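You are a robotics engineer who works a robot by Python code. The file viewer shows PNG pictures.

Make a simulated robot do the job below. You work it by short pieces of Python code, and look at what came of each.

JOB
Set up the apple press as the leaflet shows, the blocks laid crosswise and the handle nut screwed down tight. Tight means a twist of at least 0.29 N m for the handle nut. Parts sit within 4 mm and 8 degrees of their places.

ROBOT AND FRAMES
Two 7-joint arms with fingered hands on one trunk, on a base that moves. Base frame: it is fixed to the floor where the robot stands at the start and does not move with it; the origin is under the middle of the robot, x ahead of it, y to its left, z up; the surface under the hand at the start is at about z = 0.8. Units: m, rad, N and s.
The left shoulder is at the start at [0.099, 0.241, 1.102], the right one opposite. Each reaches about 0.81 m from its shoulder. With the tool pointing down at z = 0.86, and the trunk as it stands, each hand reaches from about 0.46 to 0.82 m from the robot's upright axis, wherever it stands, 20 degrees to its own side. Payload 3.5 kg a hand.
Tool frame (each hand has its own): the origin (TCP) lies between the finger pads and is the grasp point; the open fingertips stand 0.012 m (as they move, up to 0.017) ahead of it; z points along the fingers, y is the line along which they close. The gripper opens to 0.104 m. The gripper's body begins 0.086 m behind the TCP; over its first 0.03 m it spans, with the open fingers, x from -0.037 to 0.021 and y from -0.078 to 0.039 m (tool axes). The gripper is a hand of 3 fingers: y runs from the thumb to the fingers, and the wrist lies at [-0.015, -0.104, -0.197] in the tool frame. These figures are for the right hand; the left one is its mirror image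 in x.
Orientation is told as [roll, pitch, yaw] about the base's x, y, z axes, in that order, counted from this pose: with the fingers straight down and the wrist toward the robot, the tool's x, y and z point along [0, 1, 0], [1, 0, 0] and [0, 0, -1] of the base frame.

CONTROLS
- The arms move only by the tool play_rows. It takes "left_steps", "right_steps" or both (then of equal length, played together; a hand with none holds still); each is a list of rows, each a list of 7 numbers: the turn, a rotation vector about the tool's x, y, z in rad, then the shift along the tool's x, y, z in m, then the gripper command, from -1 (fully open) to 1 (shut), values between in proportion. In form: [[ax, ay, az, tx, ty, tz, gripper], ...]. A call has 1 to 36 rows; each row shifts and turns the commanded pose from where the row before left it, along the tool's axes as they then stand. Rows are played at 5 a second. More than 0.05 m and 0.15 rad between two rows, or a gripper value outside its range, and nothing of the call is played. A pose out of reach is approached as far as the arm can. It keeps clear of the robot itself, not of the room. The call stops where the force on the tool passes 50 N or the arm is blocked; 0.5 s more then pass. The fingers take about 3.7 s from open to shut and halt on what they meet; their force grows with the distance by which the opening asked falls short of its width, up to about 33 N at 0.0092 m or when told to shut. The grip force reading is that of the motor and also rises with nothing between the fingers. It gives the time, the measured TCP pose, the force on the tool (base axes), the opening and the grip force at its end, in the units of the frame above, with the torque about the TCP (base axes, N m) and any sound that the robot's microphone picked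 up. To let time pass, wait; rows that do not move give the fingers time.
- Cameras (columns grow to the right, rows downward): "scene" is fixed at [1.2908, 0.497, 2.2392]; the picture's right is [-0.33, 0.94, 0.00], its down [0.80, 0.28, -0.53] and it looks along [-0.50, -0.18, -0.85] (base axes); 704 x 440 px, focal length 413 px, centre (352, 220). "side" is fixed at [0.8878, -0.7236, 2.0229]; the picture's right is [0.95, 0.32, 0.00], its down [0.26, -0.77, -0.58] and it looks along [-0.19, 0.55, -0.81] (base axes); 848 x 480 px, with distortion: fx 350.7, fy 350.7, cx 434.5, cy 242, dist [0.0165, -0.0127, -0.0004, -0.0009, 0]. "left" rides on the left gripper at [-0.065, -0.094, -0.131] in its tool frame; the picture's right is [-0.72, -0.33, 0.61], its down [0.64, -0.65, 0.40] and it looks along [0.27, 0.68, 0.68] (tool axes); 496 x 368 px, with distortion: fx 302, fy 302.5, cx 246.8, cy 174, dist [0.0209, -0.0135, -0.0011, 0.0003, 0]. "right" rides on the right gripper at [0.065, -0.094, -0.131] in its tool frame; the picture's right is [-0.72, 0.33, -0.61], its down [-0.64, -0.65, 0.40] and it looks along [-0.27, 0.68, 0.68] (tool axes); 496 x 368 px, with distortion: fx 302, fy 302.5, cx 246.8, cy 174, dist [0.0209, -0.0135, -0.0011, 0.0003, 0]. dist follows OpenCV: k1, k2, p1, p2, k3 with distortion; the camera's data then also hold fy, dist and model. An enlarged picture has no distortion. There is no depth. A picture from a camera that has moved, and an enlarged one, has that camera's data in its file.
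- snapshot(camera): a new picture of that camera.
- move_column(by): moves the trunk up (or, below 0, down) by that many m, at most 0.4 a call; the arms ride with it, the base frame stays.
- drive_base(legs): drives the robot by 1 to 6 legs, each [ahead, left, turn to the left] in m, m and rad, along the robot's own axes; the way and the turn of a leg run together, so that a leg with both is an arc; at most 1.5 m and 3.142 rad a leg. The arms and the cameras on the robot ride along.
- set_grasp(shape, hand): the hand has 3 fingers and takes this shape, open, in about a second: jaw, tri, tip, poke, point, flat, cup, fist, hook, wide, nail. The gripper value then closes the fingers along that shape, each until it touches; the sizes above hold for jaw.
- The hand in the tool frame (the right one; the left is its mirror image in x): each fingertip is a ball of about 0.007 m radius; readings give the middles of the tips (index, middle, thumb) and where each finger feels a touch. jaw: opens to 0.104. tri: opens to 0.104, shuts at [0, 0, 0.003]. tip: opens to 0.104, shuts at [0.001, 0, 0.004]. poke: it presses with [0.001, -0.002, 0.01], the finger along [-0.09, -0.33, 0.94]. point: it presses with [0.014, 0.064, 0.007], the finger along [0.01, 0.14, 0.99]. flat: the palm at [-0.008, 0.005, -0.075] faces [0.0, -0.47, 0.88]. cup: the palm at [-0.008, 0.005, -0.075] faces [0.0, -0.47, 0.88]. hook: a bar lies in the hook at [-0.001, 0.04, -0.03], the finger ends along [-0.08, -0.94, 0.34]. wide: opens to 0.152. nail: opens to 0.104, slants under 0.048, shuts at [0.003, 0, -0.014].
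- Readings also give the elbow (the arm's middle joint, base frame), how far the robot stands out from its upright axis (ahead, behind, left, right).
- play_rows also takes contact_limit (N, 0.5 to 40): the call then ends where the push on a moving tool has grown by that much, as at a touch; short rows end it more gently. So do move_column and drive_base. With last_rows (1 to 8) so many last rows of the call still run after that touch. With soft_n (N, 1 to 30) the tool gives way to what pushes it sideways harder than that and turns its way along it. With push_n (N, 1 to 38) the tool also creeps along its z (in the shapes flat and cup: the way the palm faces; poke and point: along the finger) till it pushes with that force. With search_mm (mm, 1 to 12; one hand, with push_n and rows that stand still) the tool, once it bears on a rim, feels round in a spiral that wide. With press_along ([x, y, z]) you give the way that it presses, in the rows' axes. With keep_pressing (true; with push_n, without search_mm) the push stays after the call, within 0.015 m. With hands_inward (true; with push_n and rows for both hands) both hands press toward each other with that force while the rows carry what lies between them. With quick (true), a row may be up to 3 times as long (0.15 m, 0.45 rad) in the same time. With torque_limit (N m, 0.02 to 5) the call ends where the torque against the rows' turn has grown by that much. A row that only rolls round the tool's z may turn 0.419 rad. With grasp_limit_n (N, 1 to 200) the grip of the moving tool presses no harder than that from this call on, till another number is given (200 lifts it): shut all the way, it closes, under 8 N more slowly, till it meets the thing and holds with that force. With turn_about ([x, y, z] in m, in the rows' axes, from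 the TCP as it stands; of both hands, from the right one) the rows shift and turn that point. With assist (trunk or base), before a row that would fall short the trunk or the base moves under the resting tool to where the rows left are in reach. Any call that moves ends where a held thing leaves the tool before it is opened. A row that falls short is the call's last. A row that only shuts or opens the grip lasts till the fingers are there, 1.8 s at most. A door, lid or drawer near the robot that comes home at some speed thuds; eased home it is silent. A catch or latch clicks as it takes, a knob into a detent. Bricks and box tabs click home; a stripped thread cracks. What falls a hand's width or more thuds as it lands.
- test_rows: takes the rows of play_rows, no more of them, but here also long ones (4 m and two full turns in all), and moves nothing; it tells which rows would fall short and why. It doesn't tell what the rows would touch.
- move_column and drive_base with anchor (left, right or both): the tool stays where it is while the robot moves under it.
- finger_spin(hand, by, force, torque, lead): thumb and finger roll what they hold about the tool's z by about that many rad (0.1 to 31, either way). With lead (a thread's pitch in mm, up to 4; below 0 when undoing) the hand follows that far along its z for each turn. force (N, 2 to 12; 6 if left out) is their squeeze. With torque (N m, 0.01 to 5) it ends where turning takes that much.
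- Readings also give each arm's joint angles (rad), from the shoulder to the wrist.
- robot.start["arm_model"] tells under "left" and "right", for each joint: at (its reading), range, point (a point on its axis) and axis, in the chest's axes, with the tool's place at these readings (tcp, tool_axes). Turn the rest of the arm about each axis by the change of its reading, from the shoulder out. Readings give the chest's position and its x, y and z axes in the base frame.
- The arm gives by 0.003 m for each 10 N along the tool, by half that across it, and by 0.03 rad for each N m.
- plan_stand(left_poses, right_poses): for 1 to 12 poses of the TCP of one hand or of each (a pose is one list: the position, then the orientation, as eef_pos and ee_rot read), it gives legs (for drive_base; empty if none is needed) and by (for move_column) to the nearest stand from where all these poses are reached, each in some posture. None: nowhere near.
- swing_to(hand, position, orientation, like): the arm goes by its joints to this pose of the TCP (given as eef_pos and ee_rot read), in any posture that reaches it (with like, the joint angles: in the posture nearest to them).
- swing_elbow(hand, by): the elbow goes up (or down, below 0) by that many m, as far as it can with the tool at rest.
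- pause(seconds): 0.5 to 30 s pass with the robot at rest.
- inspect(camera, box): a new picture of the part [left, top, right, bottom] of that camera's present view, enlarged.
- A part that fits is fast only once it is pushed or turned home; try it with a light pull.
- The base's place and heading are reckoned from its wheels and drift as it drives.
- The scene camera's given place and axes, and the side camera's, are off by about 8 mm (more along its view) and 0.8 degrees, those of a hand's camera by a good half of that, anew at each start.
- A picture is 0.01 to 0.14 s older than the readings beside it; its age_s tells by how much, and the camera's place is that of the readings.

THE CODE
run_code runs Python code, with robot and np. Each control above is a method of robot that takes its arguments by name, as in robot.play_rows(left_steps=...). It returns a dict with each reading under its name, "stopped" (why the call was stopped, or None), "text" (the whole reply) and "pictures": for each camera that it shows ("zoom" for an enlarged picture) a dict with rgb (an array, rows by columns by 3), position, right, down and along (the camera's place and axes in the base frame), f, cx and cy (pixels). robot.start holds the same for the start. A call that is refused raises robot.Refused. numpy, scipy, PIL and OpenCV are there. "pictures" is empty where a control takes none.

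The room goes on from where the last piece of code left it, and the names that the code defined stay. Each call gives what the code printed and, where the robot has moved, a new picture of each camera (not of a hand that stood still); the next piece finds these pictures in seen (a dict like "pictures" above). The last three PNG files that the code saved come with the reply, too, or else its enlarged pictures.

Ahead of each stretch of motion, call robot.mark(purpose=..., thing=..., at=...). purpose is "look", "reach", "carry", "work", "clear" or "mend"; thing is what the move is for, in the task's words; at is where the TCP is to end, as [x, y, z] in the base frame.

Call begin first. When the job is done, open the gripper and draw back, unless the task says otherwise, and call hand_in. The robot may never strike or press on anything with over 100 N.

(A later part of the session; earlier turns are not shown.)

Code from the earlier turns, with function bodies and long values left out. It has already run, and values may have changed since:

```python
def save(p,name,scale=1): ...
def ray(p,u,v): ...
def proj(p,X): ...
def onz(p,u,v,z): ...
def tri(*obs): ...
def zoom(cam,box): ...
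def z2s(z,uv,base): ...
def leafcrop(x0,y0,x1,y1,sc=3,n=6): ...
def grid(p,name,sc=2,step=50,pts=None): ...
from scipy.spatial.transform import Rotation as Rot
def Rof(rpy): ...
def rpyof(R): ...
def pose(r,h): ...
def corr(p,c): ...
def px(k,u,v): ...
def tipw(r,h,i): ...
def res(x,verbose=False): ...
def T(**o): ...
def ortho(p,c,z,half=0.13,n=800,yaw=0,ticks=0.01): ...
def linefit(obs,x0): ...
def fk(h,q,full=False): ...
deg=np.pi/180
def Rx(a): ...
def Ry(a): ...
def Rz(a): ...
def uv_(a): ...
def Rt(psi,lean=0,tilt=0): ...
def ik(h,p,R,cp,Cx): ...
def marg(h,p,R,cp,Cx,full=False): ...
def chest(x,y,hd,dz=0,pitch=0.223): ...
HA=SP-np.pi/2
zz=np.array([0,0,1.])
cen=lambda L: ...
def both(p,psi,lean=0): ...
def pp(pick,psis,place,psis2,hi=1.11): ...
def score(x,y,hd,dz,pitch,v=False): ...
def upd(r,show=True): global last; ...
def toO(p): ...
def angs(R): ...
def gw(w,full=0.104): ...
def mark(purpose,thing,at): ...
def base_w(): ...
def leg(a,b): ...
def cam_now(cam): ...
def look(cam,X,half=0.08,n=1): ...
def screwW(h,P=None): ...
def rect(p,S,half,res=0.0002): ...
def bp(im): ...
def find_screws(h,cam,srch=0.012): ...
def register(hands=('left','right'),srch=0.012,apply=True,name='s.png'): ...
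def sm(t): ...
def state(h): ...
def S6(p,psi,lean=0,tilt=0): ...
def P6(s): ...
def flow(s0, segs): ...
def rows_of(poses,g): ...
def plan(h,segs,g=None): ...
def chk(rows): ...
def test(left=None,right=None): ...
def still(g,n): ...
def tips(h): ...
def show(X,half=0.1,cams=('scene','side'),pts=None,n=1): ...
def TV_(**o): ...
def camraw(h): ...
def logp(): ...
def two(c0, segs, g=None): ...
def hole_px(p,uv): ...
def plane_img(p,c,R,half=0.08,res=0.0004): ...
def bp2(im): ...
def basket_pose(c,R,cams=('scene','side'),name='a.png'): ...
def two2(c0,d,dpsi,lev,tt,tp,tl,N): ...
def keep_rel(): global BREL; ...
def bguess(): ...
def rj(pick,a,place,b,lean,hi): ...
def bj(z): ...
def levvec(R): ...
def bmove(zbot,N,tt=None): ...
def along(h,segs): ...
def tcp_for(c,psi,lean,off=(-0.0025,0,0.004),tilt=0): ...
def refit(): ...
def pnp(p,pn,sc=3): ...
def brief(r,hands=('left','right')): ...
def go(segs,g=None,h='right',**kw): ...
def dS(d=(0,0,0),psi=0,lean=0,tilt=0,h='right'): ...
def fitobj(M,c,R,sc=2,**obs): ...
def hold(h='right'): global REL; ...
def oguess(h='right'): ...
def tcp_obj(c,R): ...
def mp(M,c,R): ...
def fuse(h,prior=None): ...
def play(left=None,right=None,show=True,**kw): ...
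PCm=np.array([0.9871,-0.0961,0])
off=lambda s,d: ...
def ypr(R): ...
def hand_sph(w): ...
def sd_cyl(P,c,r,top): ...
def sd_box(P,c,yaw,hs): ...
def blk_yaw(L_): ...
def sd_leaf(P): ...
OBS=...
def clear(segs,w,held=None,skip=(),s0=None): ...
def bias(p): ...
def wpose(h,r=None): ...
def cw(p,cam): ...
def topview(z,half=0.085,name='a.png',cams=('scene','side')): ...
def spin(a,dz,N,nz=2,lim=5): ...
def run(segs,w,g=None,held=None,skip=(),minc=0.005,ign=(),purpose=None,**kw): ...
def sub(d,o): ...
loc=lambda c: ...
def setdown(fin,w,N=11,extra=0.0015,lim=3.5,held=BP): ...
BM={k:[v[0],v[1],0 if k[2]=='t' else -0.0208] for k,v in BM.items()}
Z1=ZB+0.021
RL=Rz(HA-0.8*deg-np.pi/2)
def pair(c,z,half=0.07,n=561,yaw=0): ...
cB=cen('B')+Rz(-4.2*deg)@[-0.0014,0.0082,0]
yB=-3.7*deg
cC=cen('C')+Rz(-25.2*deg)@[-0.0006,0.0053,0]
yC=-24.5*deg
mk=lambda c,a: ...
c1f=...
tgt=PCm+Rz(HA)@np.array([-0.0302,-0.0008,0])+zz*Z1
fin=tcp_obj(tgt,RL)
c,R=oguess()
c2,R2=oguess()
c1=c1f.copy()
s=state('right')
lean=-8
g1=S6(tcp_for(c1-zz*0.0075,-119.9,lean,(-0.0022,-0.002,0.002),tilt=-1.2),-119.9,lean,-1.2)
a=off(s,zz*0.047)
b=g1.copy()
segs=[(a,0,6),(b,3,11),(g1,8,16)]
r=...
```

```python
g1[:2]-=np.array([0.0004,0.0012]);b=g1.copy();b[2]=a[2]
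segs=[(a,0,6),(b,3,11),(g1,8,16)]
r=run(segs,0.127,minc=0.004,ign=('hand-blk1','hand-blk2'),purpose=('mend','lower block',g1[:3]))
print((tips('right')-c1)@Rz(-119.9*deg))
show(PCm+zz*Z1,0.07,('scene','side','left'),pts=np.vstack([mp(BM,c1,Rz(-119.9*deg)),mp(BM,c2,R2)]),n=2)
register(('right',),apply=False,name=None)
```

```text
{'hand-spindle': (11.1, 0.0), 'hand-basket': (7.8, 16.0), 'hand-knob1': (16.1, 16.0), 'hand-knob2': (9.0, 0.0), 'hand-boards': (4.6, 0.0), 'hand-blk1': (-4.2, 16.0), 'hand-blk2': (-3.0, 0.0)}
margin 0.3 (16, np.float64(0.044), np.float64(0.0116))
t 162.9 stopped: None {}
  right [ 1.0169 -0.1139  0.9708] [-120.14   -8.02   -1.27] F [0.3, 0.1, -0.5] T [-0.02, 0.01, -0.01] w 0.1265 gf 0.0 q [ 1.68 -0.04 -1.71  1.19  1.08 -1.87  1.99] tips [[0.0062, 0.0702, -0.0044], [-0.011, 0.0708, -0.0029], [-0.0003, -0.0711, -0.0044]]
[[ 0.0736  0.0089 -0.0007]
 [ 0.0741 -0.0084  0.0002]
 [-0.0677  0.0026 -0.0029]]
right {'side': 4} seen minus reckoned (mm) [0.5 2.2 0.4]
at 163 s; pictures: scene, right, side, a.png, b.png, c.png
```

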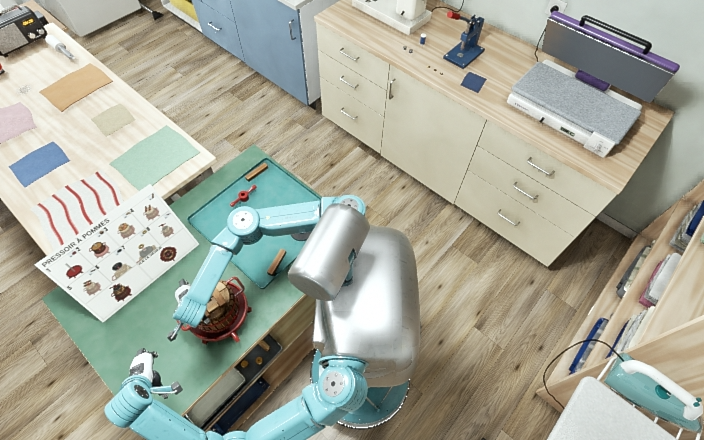

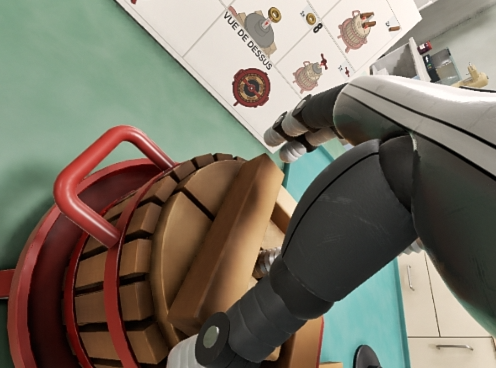

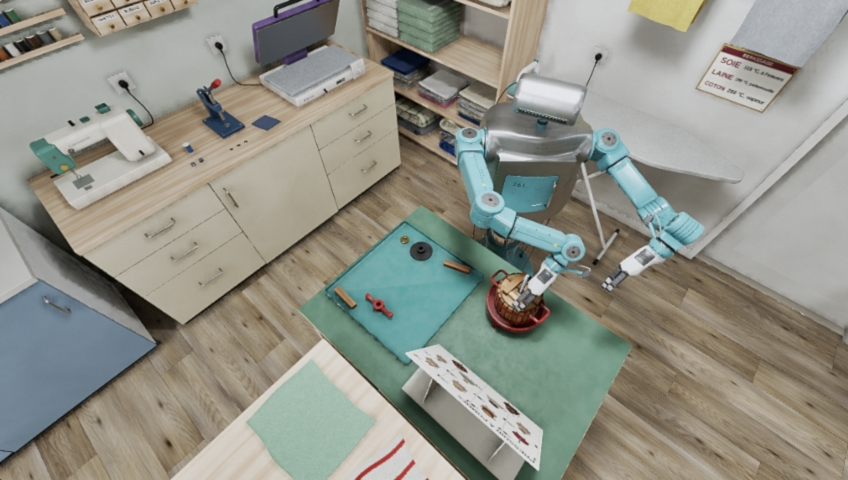

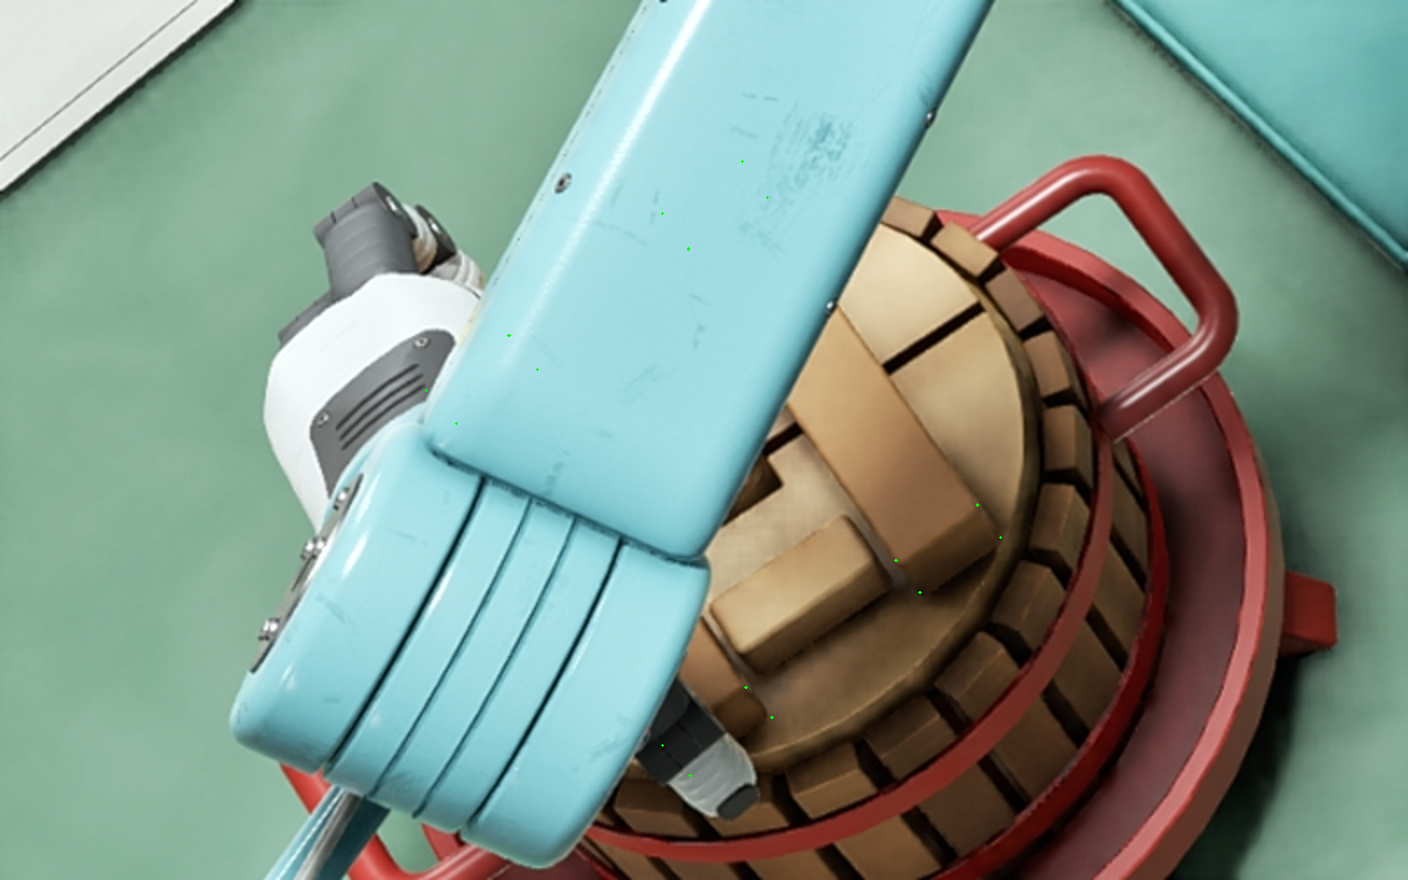

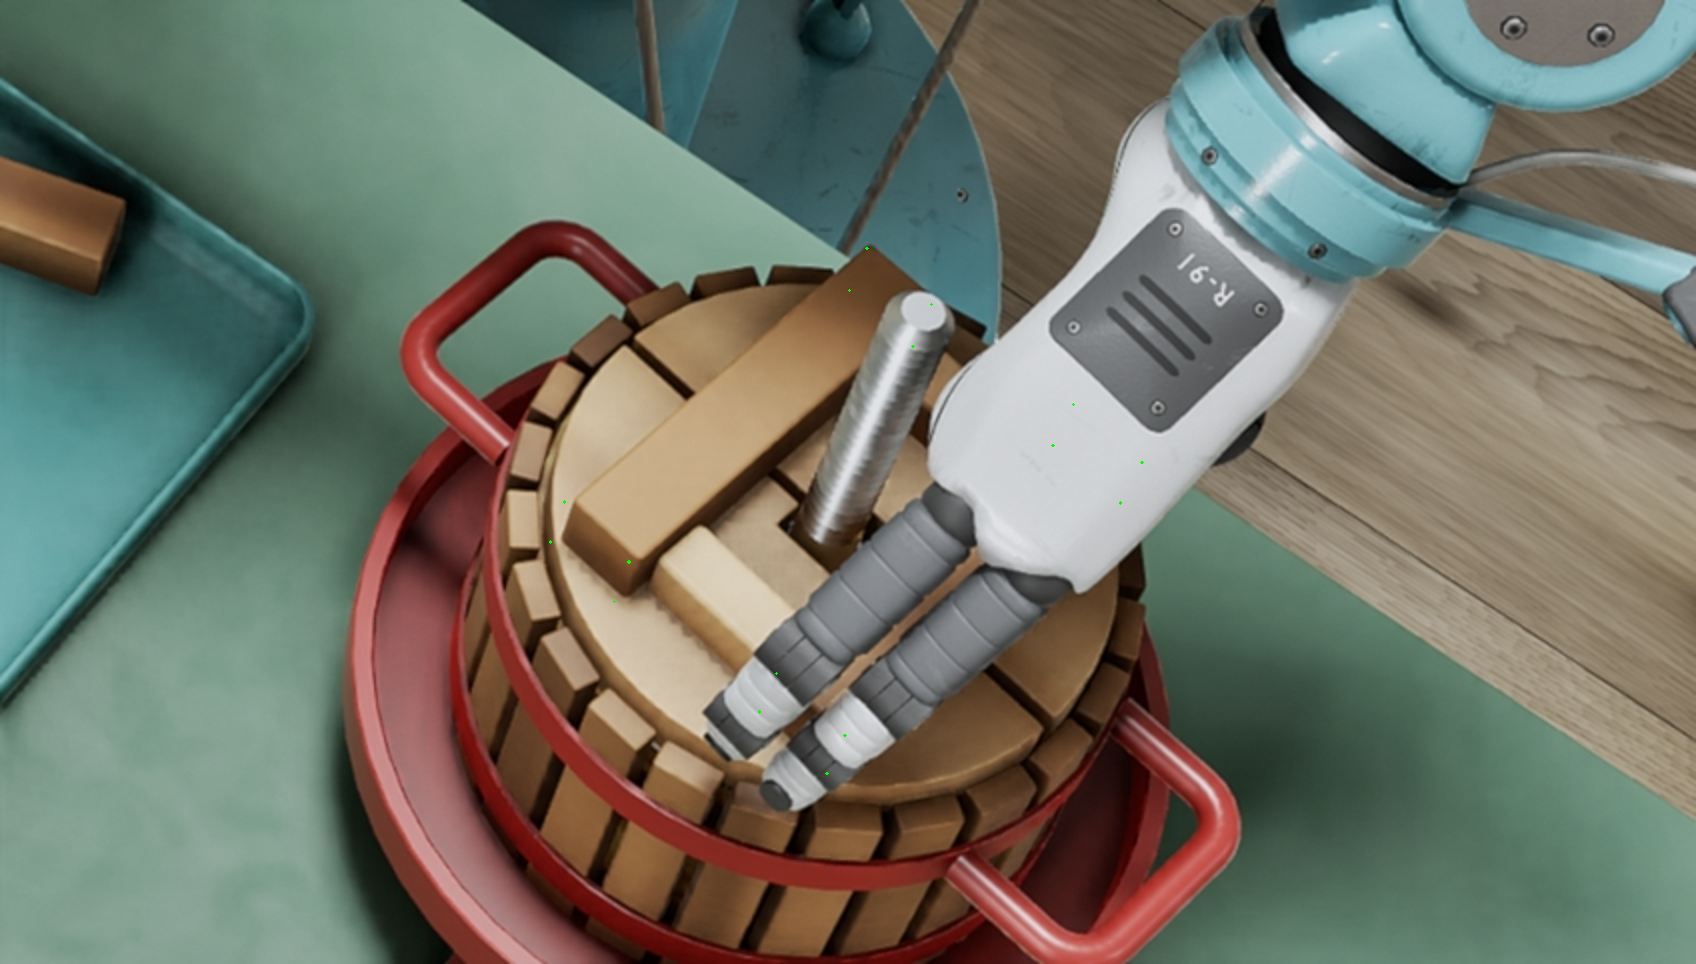

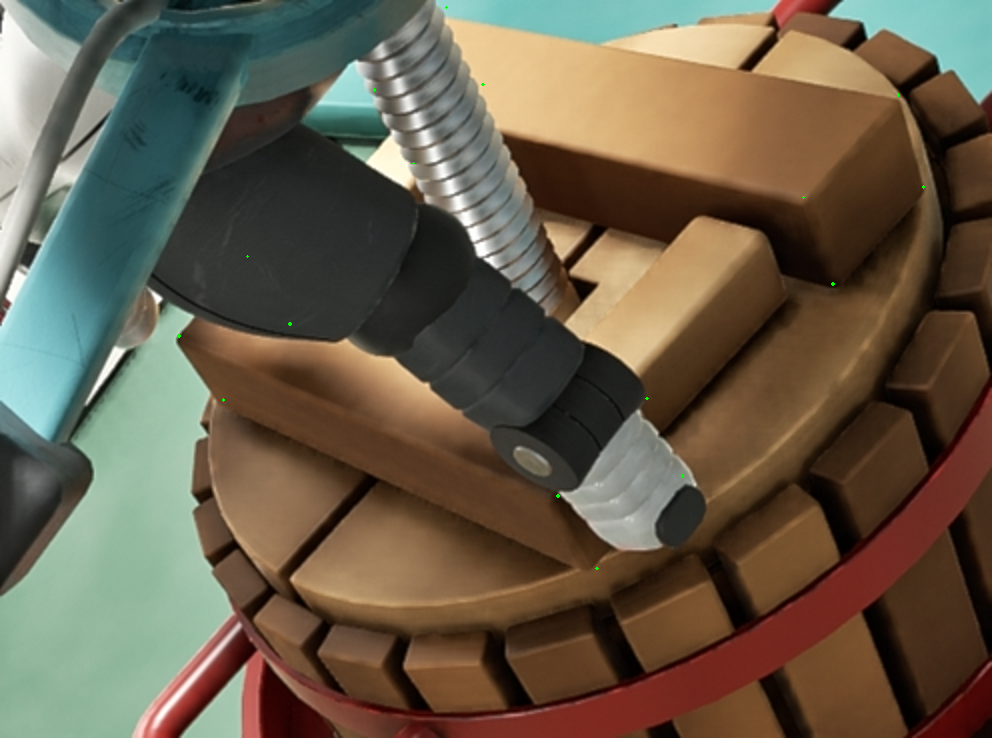

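```python
c2f,R2f=fitobj(BM,c2,R2,side=dict(frt=(576,495),flt=(640,556),rrt=(869,242),flb=(627,598),frb=(561,537)),scene=dict(rlt=(895,563),rrt=(979,506),rlb=(919,595)))
print(loc(c2f))
r=play(right=still(1,1),grasp_limit_n=8)
if 'right_touch' not in r or len(r['right_touch'])<3: r=play(right=still(1,2))
print((tips('right')-c1)@Rz(-119.9*deg))
show(PCm+zz*Z1,0.07,('scene','left','right'),pts=np.vstack([mp(BM,c1,Rz(-119.9*deg))]),n=2)
```

```text
obj [ 0.9616 -0.0816  0.9793] ypr [-119.8042   -1.1324    0.8159] max res mm 0.46386442530735317 sd [0.2 0.2 0.3] [0.5 0.7 0.2] handcam off [0. 0. 0.]
[-0.0293  0.      0.9793]
t 164.4 stopped: None {'left_mean force': [-0.04, 0.04, -0.3], 'right_mean force': [-0.11, 0.37, 0.53], 'right_touch': [[0.0065, 0.0539, -0.004], [-0.0106, 0.0544, 0.0042], [0.0003, -0.0562, -0.0051]]}
  right [ 1.0171 -0.113   0.9715] [-120.02   -8.08   -1.22] F [0.0, -0.1, 0.7] T [0.13, -0.09, 0.0] w 0.108 gf 8.4 q [ 1.69 -0.04 -1.71  1.19  1.08 -1.87  1.99] tips [[0.0055, 0.06, 0.002], [-0.0112, 0.0596, 0.0046], [0.0005, -0.0621, 0.0001]]
[[ 0.0627  0.0072 -0.0065]
 [ 0.0623 -0.0097 -0.0067]
 [-0.0595  0.0024 -0.0064]]
at 164 s; pictures: scene, right, side, a.png, b.png, c.png
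```

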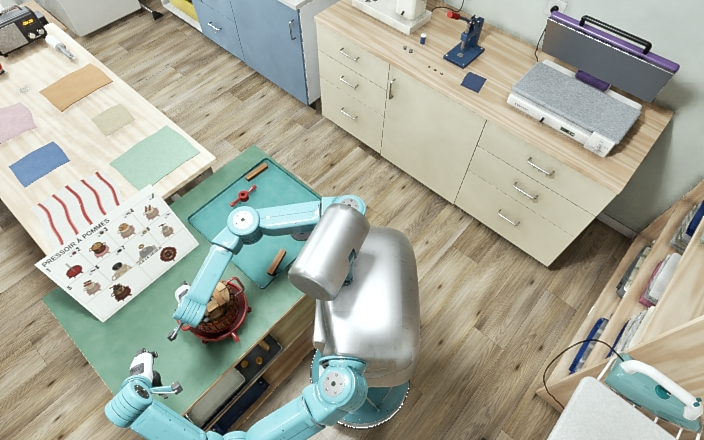

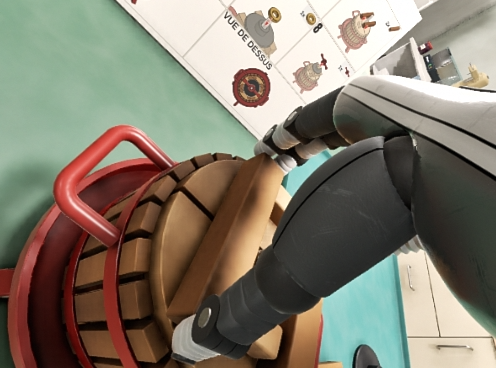

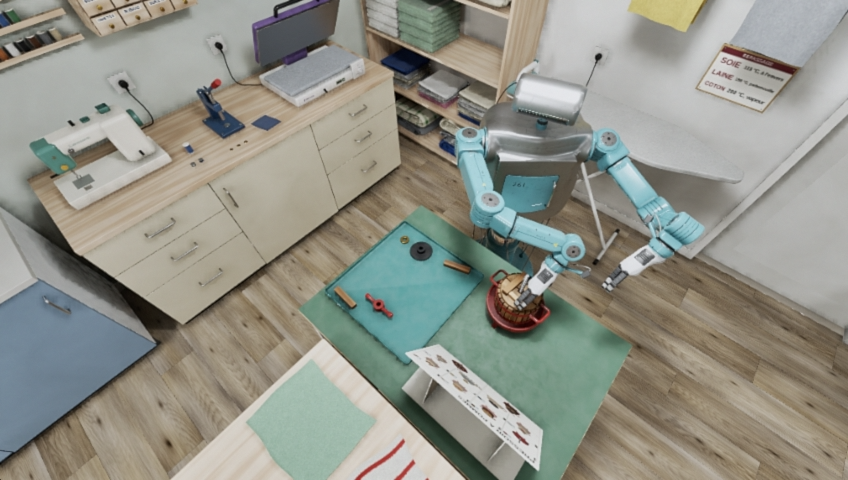

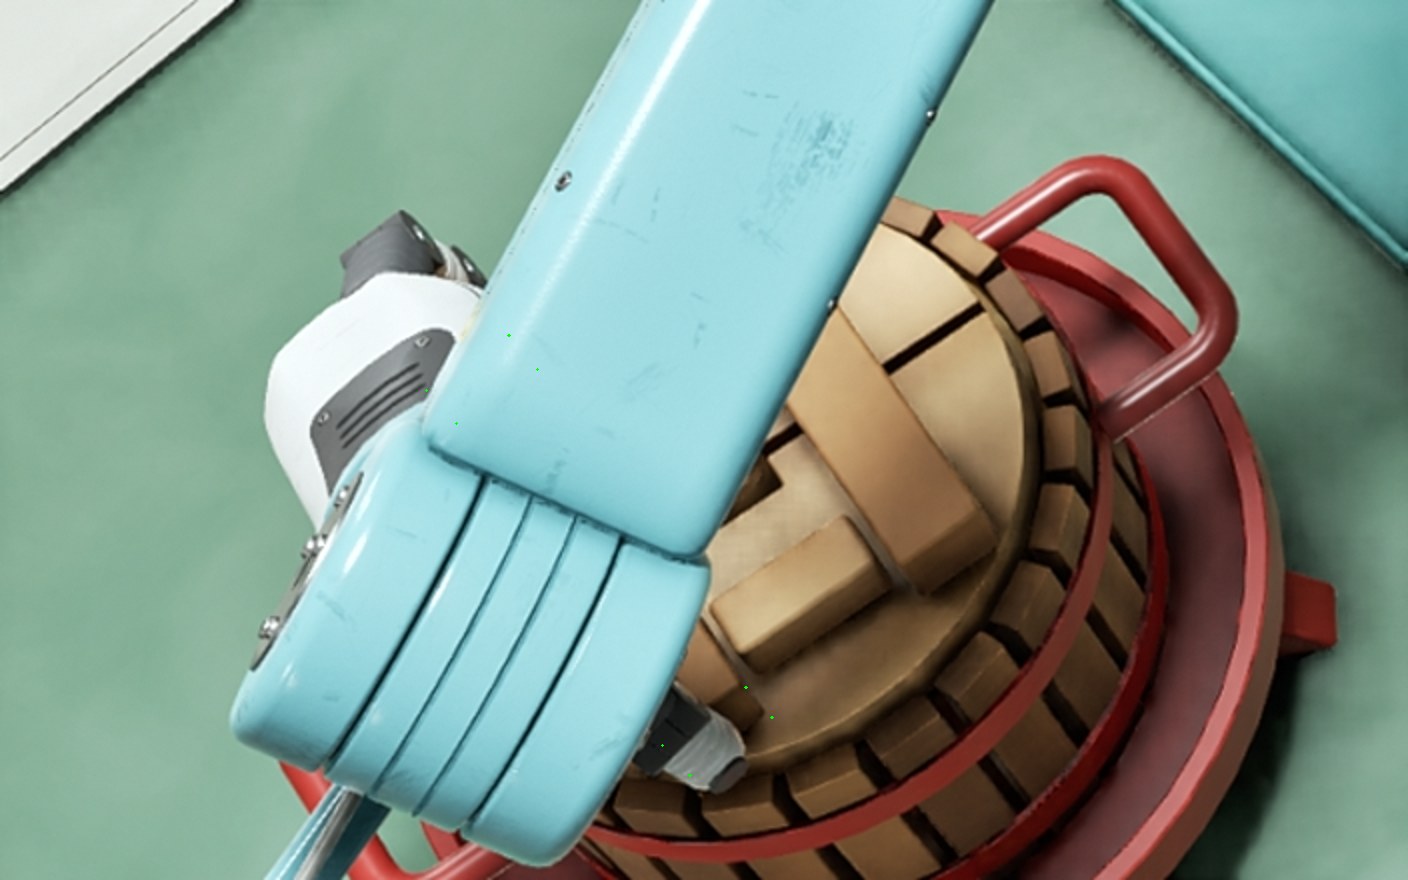

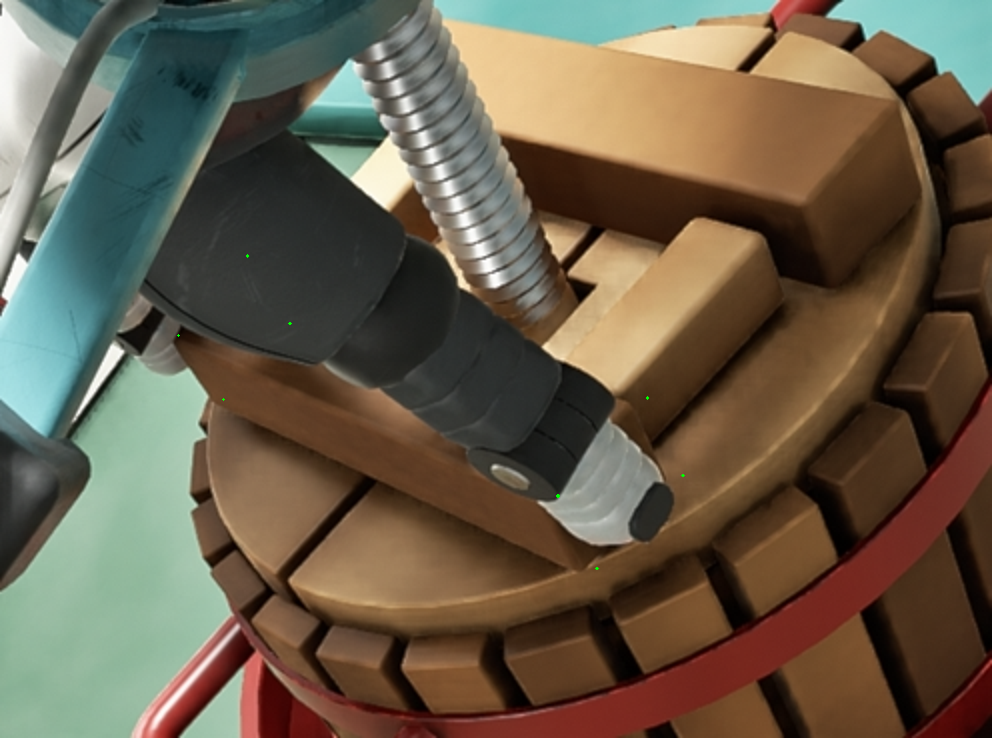

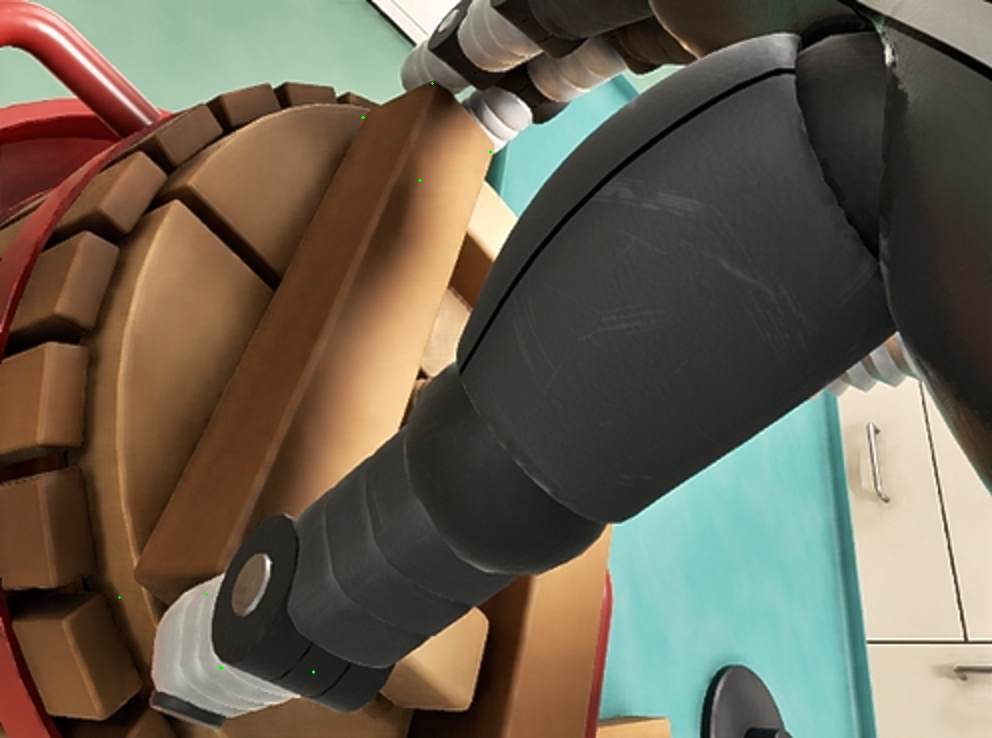

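```python
s=state('right');d=Rz(HA)@np.array([-0.0012,-0.0028,0.0004])
mark('mend','lower block',s[:3]+d)
r=go([(off(s,d),0,3)])
c1t=PCm+Rz(HA)@np.array([0.0313,0,0])+zz*Z1
show(PCm+zz*Z1,0.07,('scene','left'),pts=np.vstack([mp(BM,c1t,Rz(-119.9*deg))]),n=2)
```

```text
t 165.3 stopped: None {'right_touch': [[0.0076, 0.0549, -0.0042], [-0.0112, 0.0536, 0.0042], [0.0012, -0.0557, -0.0049]]}
  right [ 1.0147 -0.1157  0.9717] [-120.13   -8.08   -1.22] F [0.6, 0.3, 0.6] T [0.11, 0.0, -0.03] w 0.1079 gf 7.4 q [ 1.69 -0.04 -1.71  1.2   1.08 -1.87  1.98] tips [[0.0055, 0.06, 0.002], [-0.0112, 0.0596, 0.0046], [0.0005, -0.0621, 0.0001]]
at 165 s; pictures: scene, right, side, a.png, b.png
```

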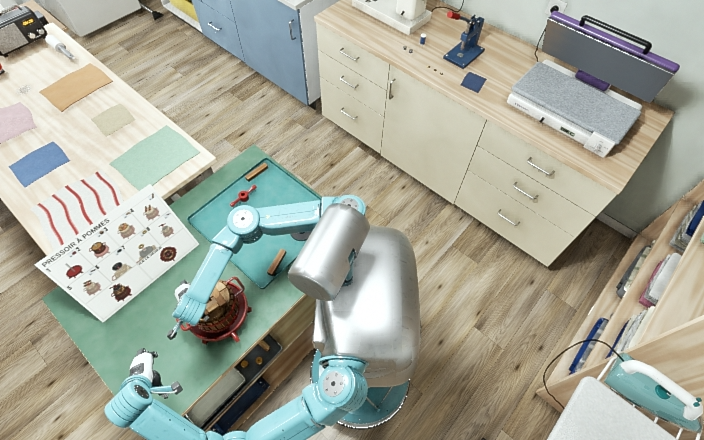

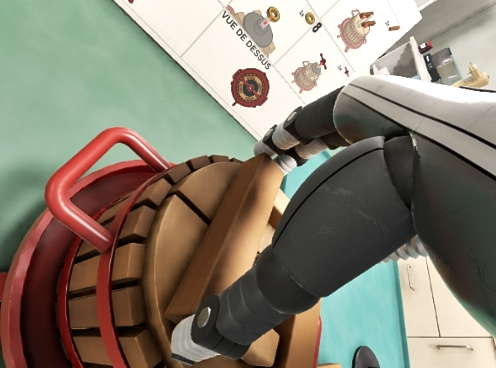

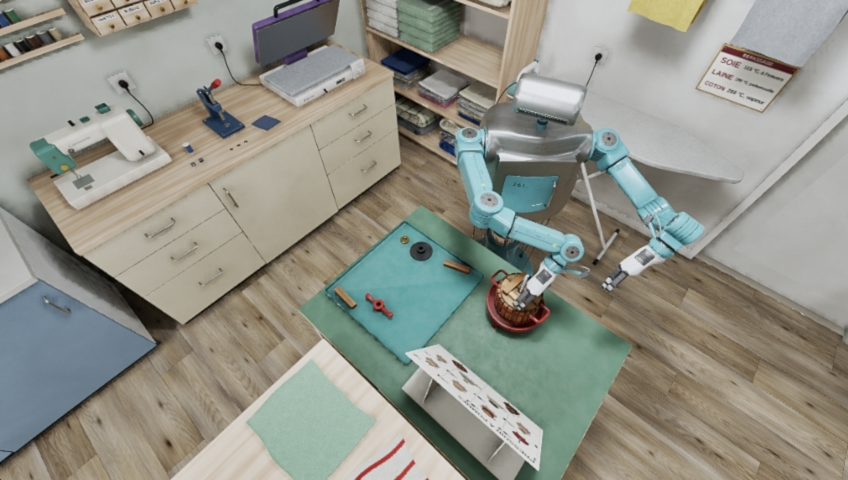

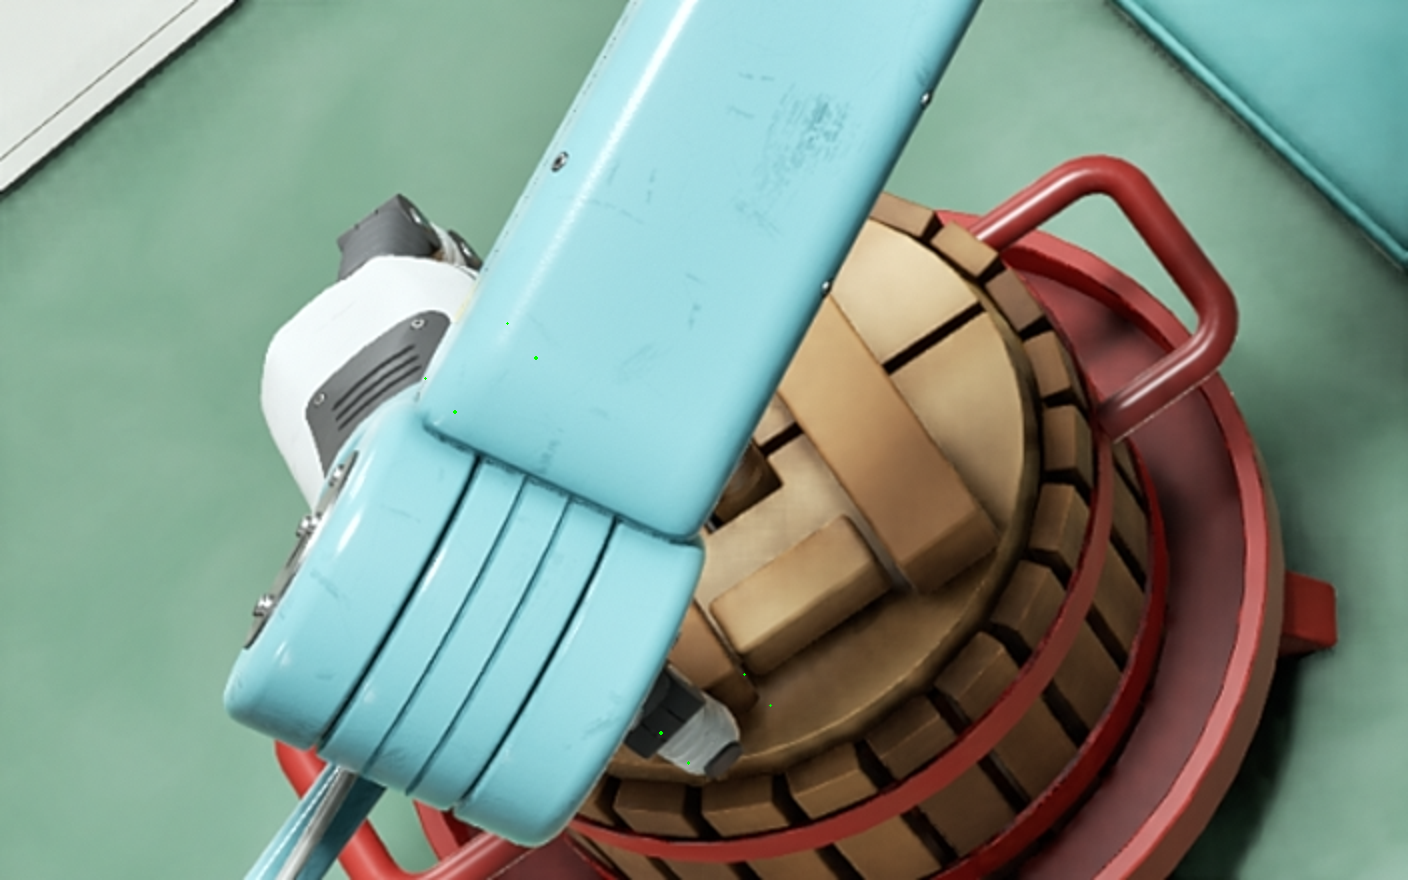

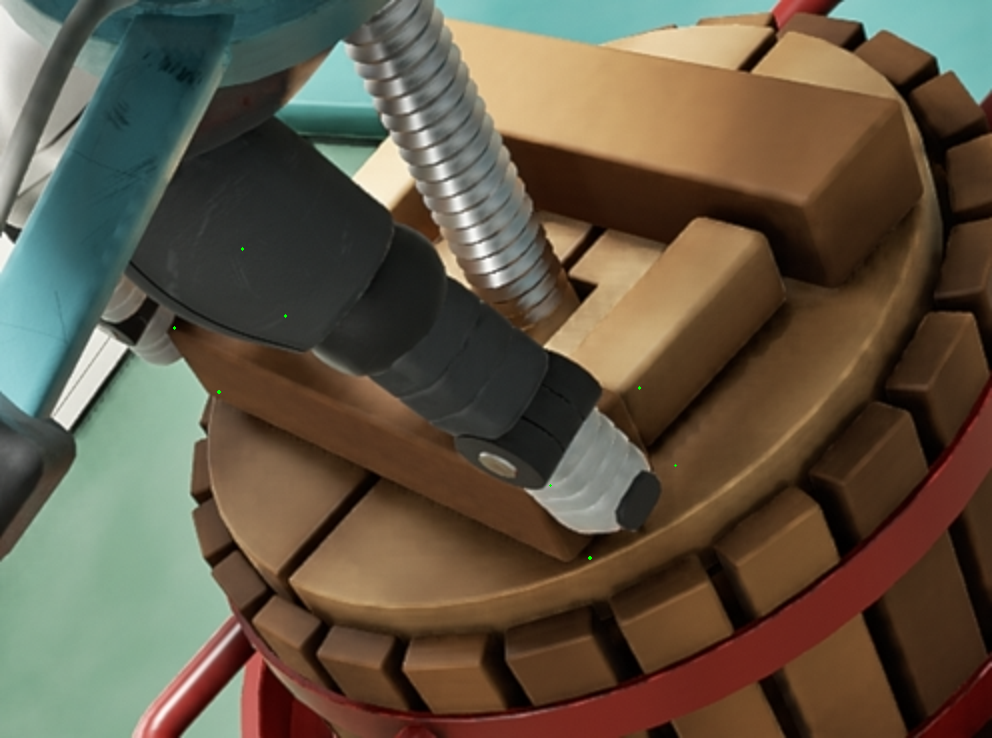

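```python
s=state('right');d=Rz(HA)@np.array([-0.0007,0.0015,0.0])
r=go([(off(s,d),0,2)])
show(PCm+zz*Z1,0.07,('scene','left'),pts=np.vstack([mp(BM,c1t,Rz(-119.9*deg))]),n=2)
```

```text
t 165.9 stopped: None {'right_touch': [[0.0068, 0.0526, -0.0041], [-0.0102, 0.0533, 0.0042], [0.0005, -0.0571, -0.0047]]}
  right [ 1.0143 -0.1144  0.9721] [-120.13   -8.08   -1.22] F [-0.1, -1.4, 1.9] T [0.12, -0.07, -0.05] w 0.1062 gf 7.8 q [ 1.69 -0.03 -1.71  1.2   1.08 -1.87  1.99] tips [[0.0066, 0.0593, 0.0016], [-0.011, 0.0583, 0.0038], [-0.0001, -0.0628, 0.0003]]
at 166 s; pictures: scene, side, a.png, b.png
```

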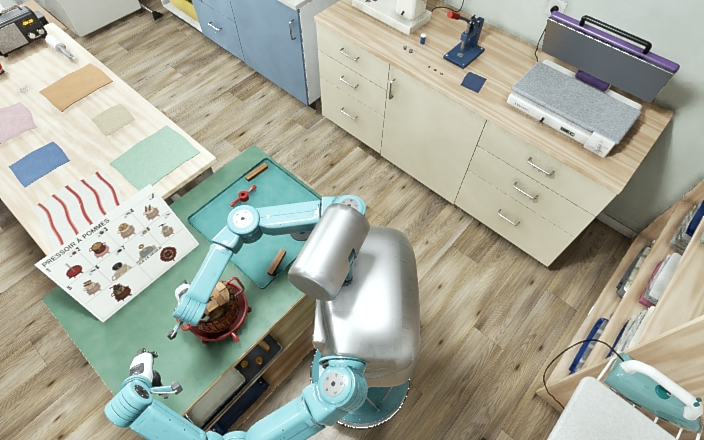

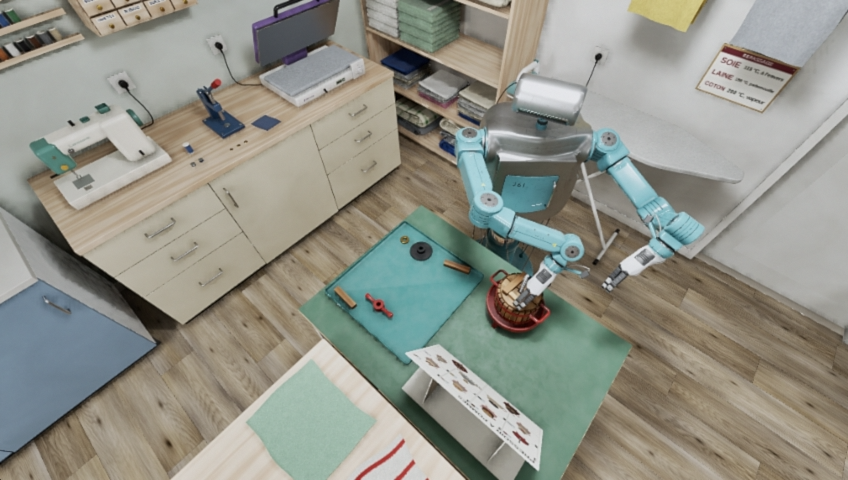

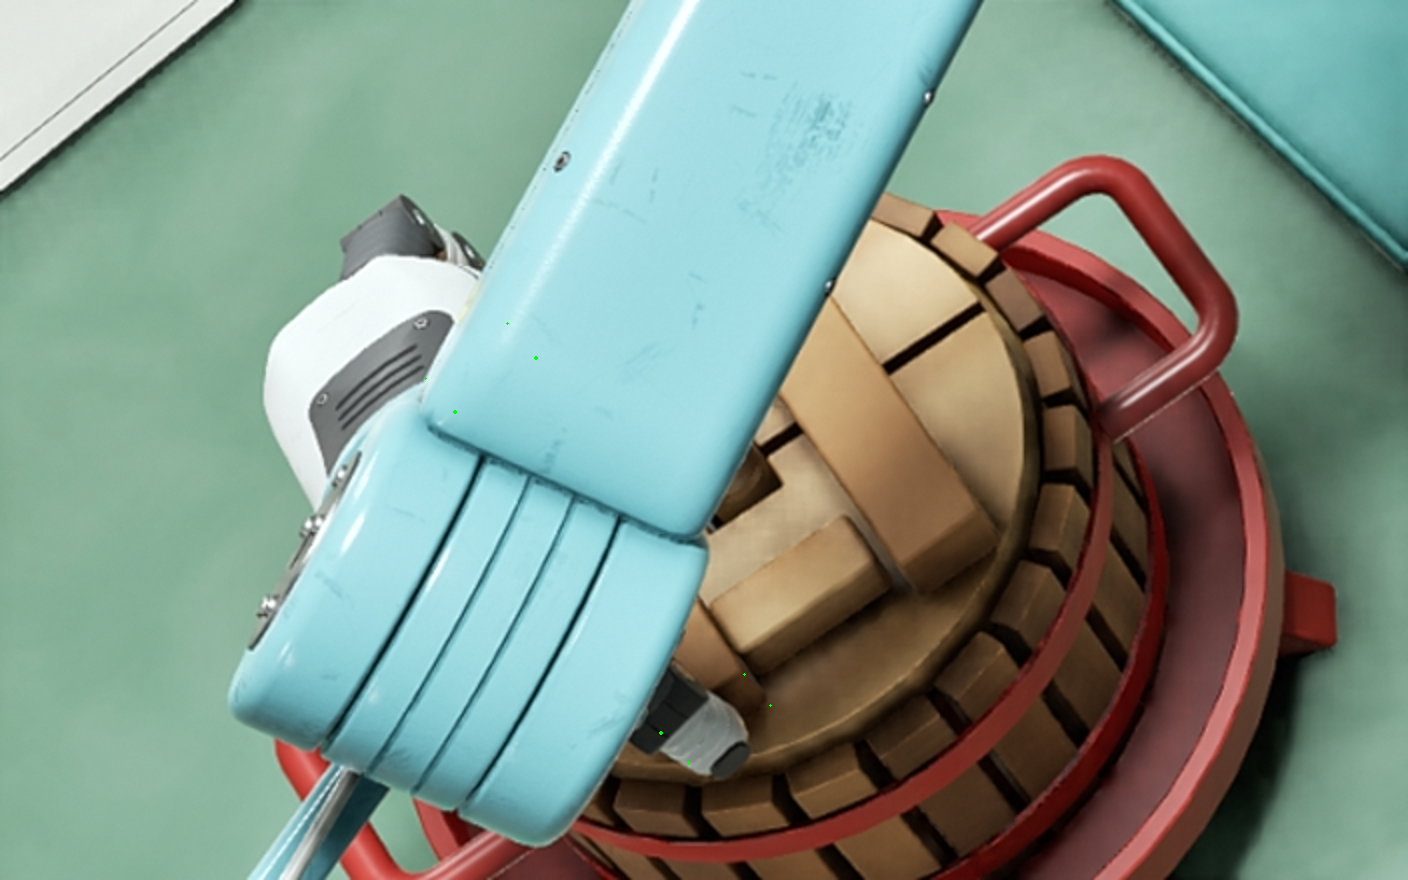

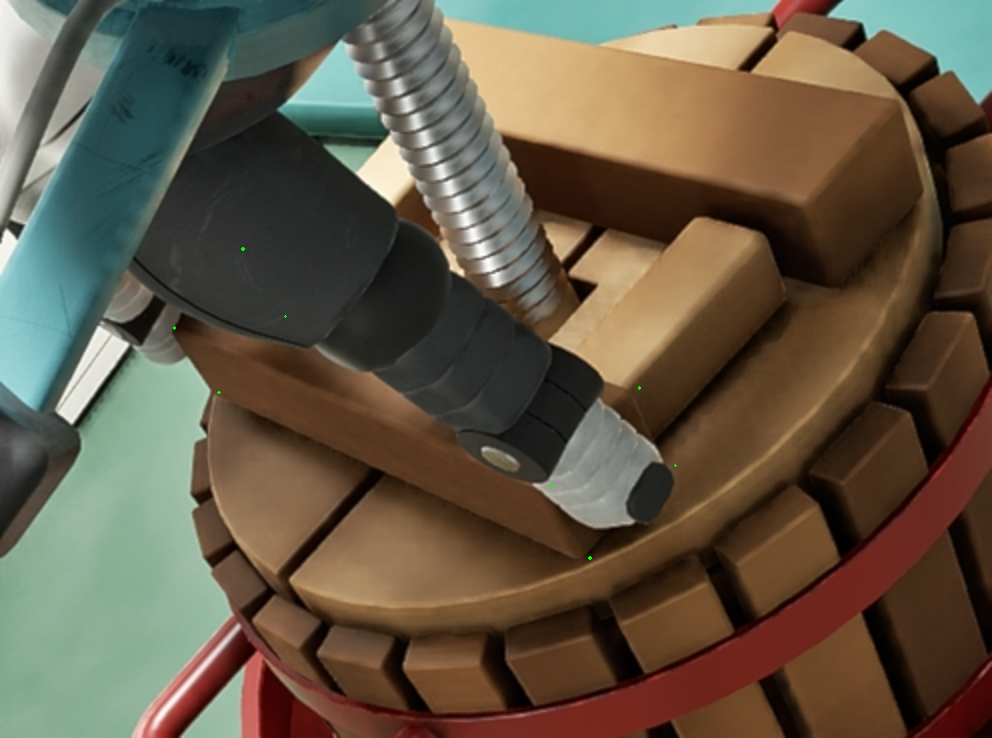

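```python
OBS['blk1']=mk(c1t,-119.9*deg);c2f[2]=Z1;OBS['blk2']=mk(c2f,-119.8*deg)
print(cB,yB,cC,yC)
def cross(c,y,lean=8,o=0.036,tilt=0,dz=0.0095):
    return S6(tcp_for(c+Rz(y)@np.array([-o,0,-dz]),y/deg-90,lean,(-0.0025,0,0.004),tilt=tilt),y/deg-90,lean,tilt)
Z2=Z1+0.021
U1=PCm+Rz(HA)@np.array([0,0.0305,0])+zz*Z2;U2=PCm+Rz(HA)@np.array([0,-0.0305,0])+zz*Z2
for lean,o in((8,0.036),(4,0.036),(0,0.04),(8,0.032)):
  print('--',lean,o)
  for nm,c,y in(('B',cB,yB),('C',cC,yC),('U1',U1,HA),('U2',U2,HA)):
    g=cross(c,y,lean,o);print(nm,g[:3],g[3:]/deg,end=' ');clear([(g,0,2)],[0.02,0.04],s0=off(g,zz*0.03),skip=(nm,'pan','basket','handles','boards'))
```

```text
[0.7353 0.0066 0.8283] -0.0645771823237902 [ 0.3743 -0.2622  0.8283] -0.4276056667386107
-- 8 0.036
B [0.7013 0.0088 0.8231] [-93.7   8.    0. ] {'hand-tray': (1.9, 2.0)}
C [ 0.3433 -0.2481  0.8231] [-114.5    8.     0. ] {'hand-tray': (1.9, 2.0)}
U1 [ 0.9726 -0.0527  0.9923] [-119.7    8.     0. ] {'hand-spindle': (11.8, 0.0), 'hand-knob2': (19.8, 2.0), 'hand-blk2': (4.3, 2.0)}
U2 [ 0.9424 -0.1057  0.9923] [-119.7    8.     0. ] {'hand-spindle': (16.2, 2.0), 'hand-knob1': (15.0, 2.0), 'hand-blk2': (4.3, 2.0)}
-- 4 0.036
B [0.7016 0.0088 0.8229] [-93.7   4.    0. ] {'hand-tray': (2.5, 2.0)}
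C [ 0.3436 -0.2482  0.823 ] [-114.5    4.     0. ] {'hand-tray': (2.5, 2.0)}
U1 [ 0.9729 -0.0529  0.9922] [-119.7    4.     0. ] {'hand-spindle': (10.7, 1.5), 'hand-knob2': (19.6, 2.0), 'hand-blk2': (4.9, 2.0)}
U2 [ 0.9426 -0.1059  0.9922] [-119.7    4.     0. ] {'hand-spindle': (11.1, 2.0), 'hand-knob1': (14.5, 2.0), 'hand-blk2': (4.8, 2.0)}
-- 0 0.04
B [0.6979 0.009  0.8228] [-93.7   0.    0. ] {'hand-tray': (3.1, 2.0)}
C [ 0.3402 -0.2467  0.8228] [-114.5    0.     0. ] {'hand-tray': (3.1, 2.0)}
U1 [ 0.9696 -0.051   0.992 ] [-119.7    0.     0. ] {'hand-spindle': (9.8, 2.0), 'hand-knob2': (22.3, 2.0), 'hand-blk2': (4.5, 2.0)}
U2 [ 0.9394 -0.104   0.992 ] [-119.7    0.     0. ] {'hand-spindle': (9.7, 2.0), 'hand-knob1': (16.1, 2.0), 'hand-blk2': (4.5, 2.0)}
-- 8 0.032
B [0.7053 0.0086 0.8231] [-93.7   8.    0. ] {'hand-tray': (1.9, 2.0)}
C [ 0.3469 -0.2498  0.8231] [-114.5    8.     0. ] {'hand-tray': (1.9, 2.0)}
U1 [ 0.9761 -0.0547  0.9923] [-119.7    8.     0. ] {'hand-spindle': (7.8, 0.0), 'hand-knob2': (17.2, 2.0), 'hand-blk2': (3.3, 2.0)}
U2 [ 0.9459 -0.1077  0.9923] [-119.7    8.     0. ] {'hand-spindle': (12.2, 0.0), 'hand-knob1': (13.5, 2.0), 'hand-blk2': (3.3, 2.0)}
at 166 s; pictures: none, as the robot has not moved
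```

```python
gB=cross(cB,yB,4,0.036)
s=state('right');a=off(s,zz*0.052)
m=S6([0.80,-0.115,a[2]-0.01],-112,2)
hB=off(gB,zz*0.035)
m2=hB.copy();m2[:2]=[0.745,-0.06];m2[2]=0.90
segs=[(a,0,5),(m,3,14),(m2,10,20),(hB,14,24)]
tr=np.array(flow(s,segs));print(tr[::2,:3])
clear(segs[:2],0.127);clear(segs,0.05);print(along('right',segs));print(robot.test_rows(right_steps=plan('right',segs))['text'])
```

```text
[[ 1.0143 -0.1144  0.9721]
 [ 1.0143 -0.1144  0.9904]
 [ 1.0093 -0.1144  1.0184]
 [ 0.9752 -0.1145  1.0222]
 [ 0.9217 -0.1147  1.0197]
 [ 0.8644 -0.1148  1.0171]
 [ 0.813  -0.1092  1.0031]
 [ 0.7806 -0.0956  0.9739]
 [ 0.7598 -0.0722  0.9358]
 [ 0.7354 -0.0415  0.8971]
 [ 0.7169 -0.0154  0.8727]
 [ 0.7061  0.0016  0.8623]
 [ 0.7016  0.0088  0.8579]]
{'hand-spindle': (0.5, 6.6), 'hand-basket': (9.1, 0.0), 'hand-knob1': (17.6, 0.0), 'hand-knob2': (12.9, 0.0), 'hand-boards': (6.7, 0.0), 'hand-blk1': (-3.0, 0.0)}
{'hand-spindle': (-5.6, 6.1), 'hand-basket': (9.9, 0.0), 'hand-knob1': (-4.0, 0.0), 'hand-B': (25.9, 24.0), 'hand-knob2': (4.9, 0.0), 'hand-boards': (5.4, 0.0), 'hand-blk1': (-15.6, 0.0)}
[0.32, 0.32, 0.31, 0.31, 0.33, 0.37, 0.42, 0.44, 0.45, 0.45, 0.45, 0.43, 0.34, 0.26, 0.21, 0.16, 0.11, 0.06, 0.03, 0.0, -0.02, -0.03, -0.05, -0.05, -0.06]
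right hand would fall short: row 21, 22 (row 21: joint 4 at its end (1 is at the shoulder); short by 0.011 m and 0.0 rad; the last pose is in reach with the trunk moved by 0.05 m; with assist the robot looks for a place from which the rows are in reach)
right fingertips at the last pose, as now bent (base frame): [[0.698, -0.059, 0.855], [0.681, -0.057, 0.852], [0.7, 0.063, 0.856]]
at 166 s; pictures: scene, side
```

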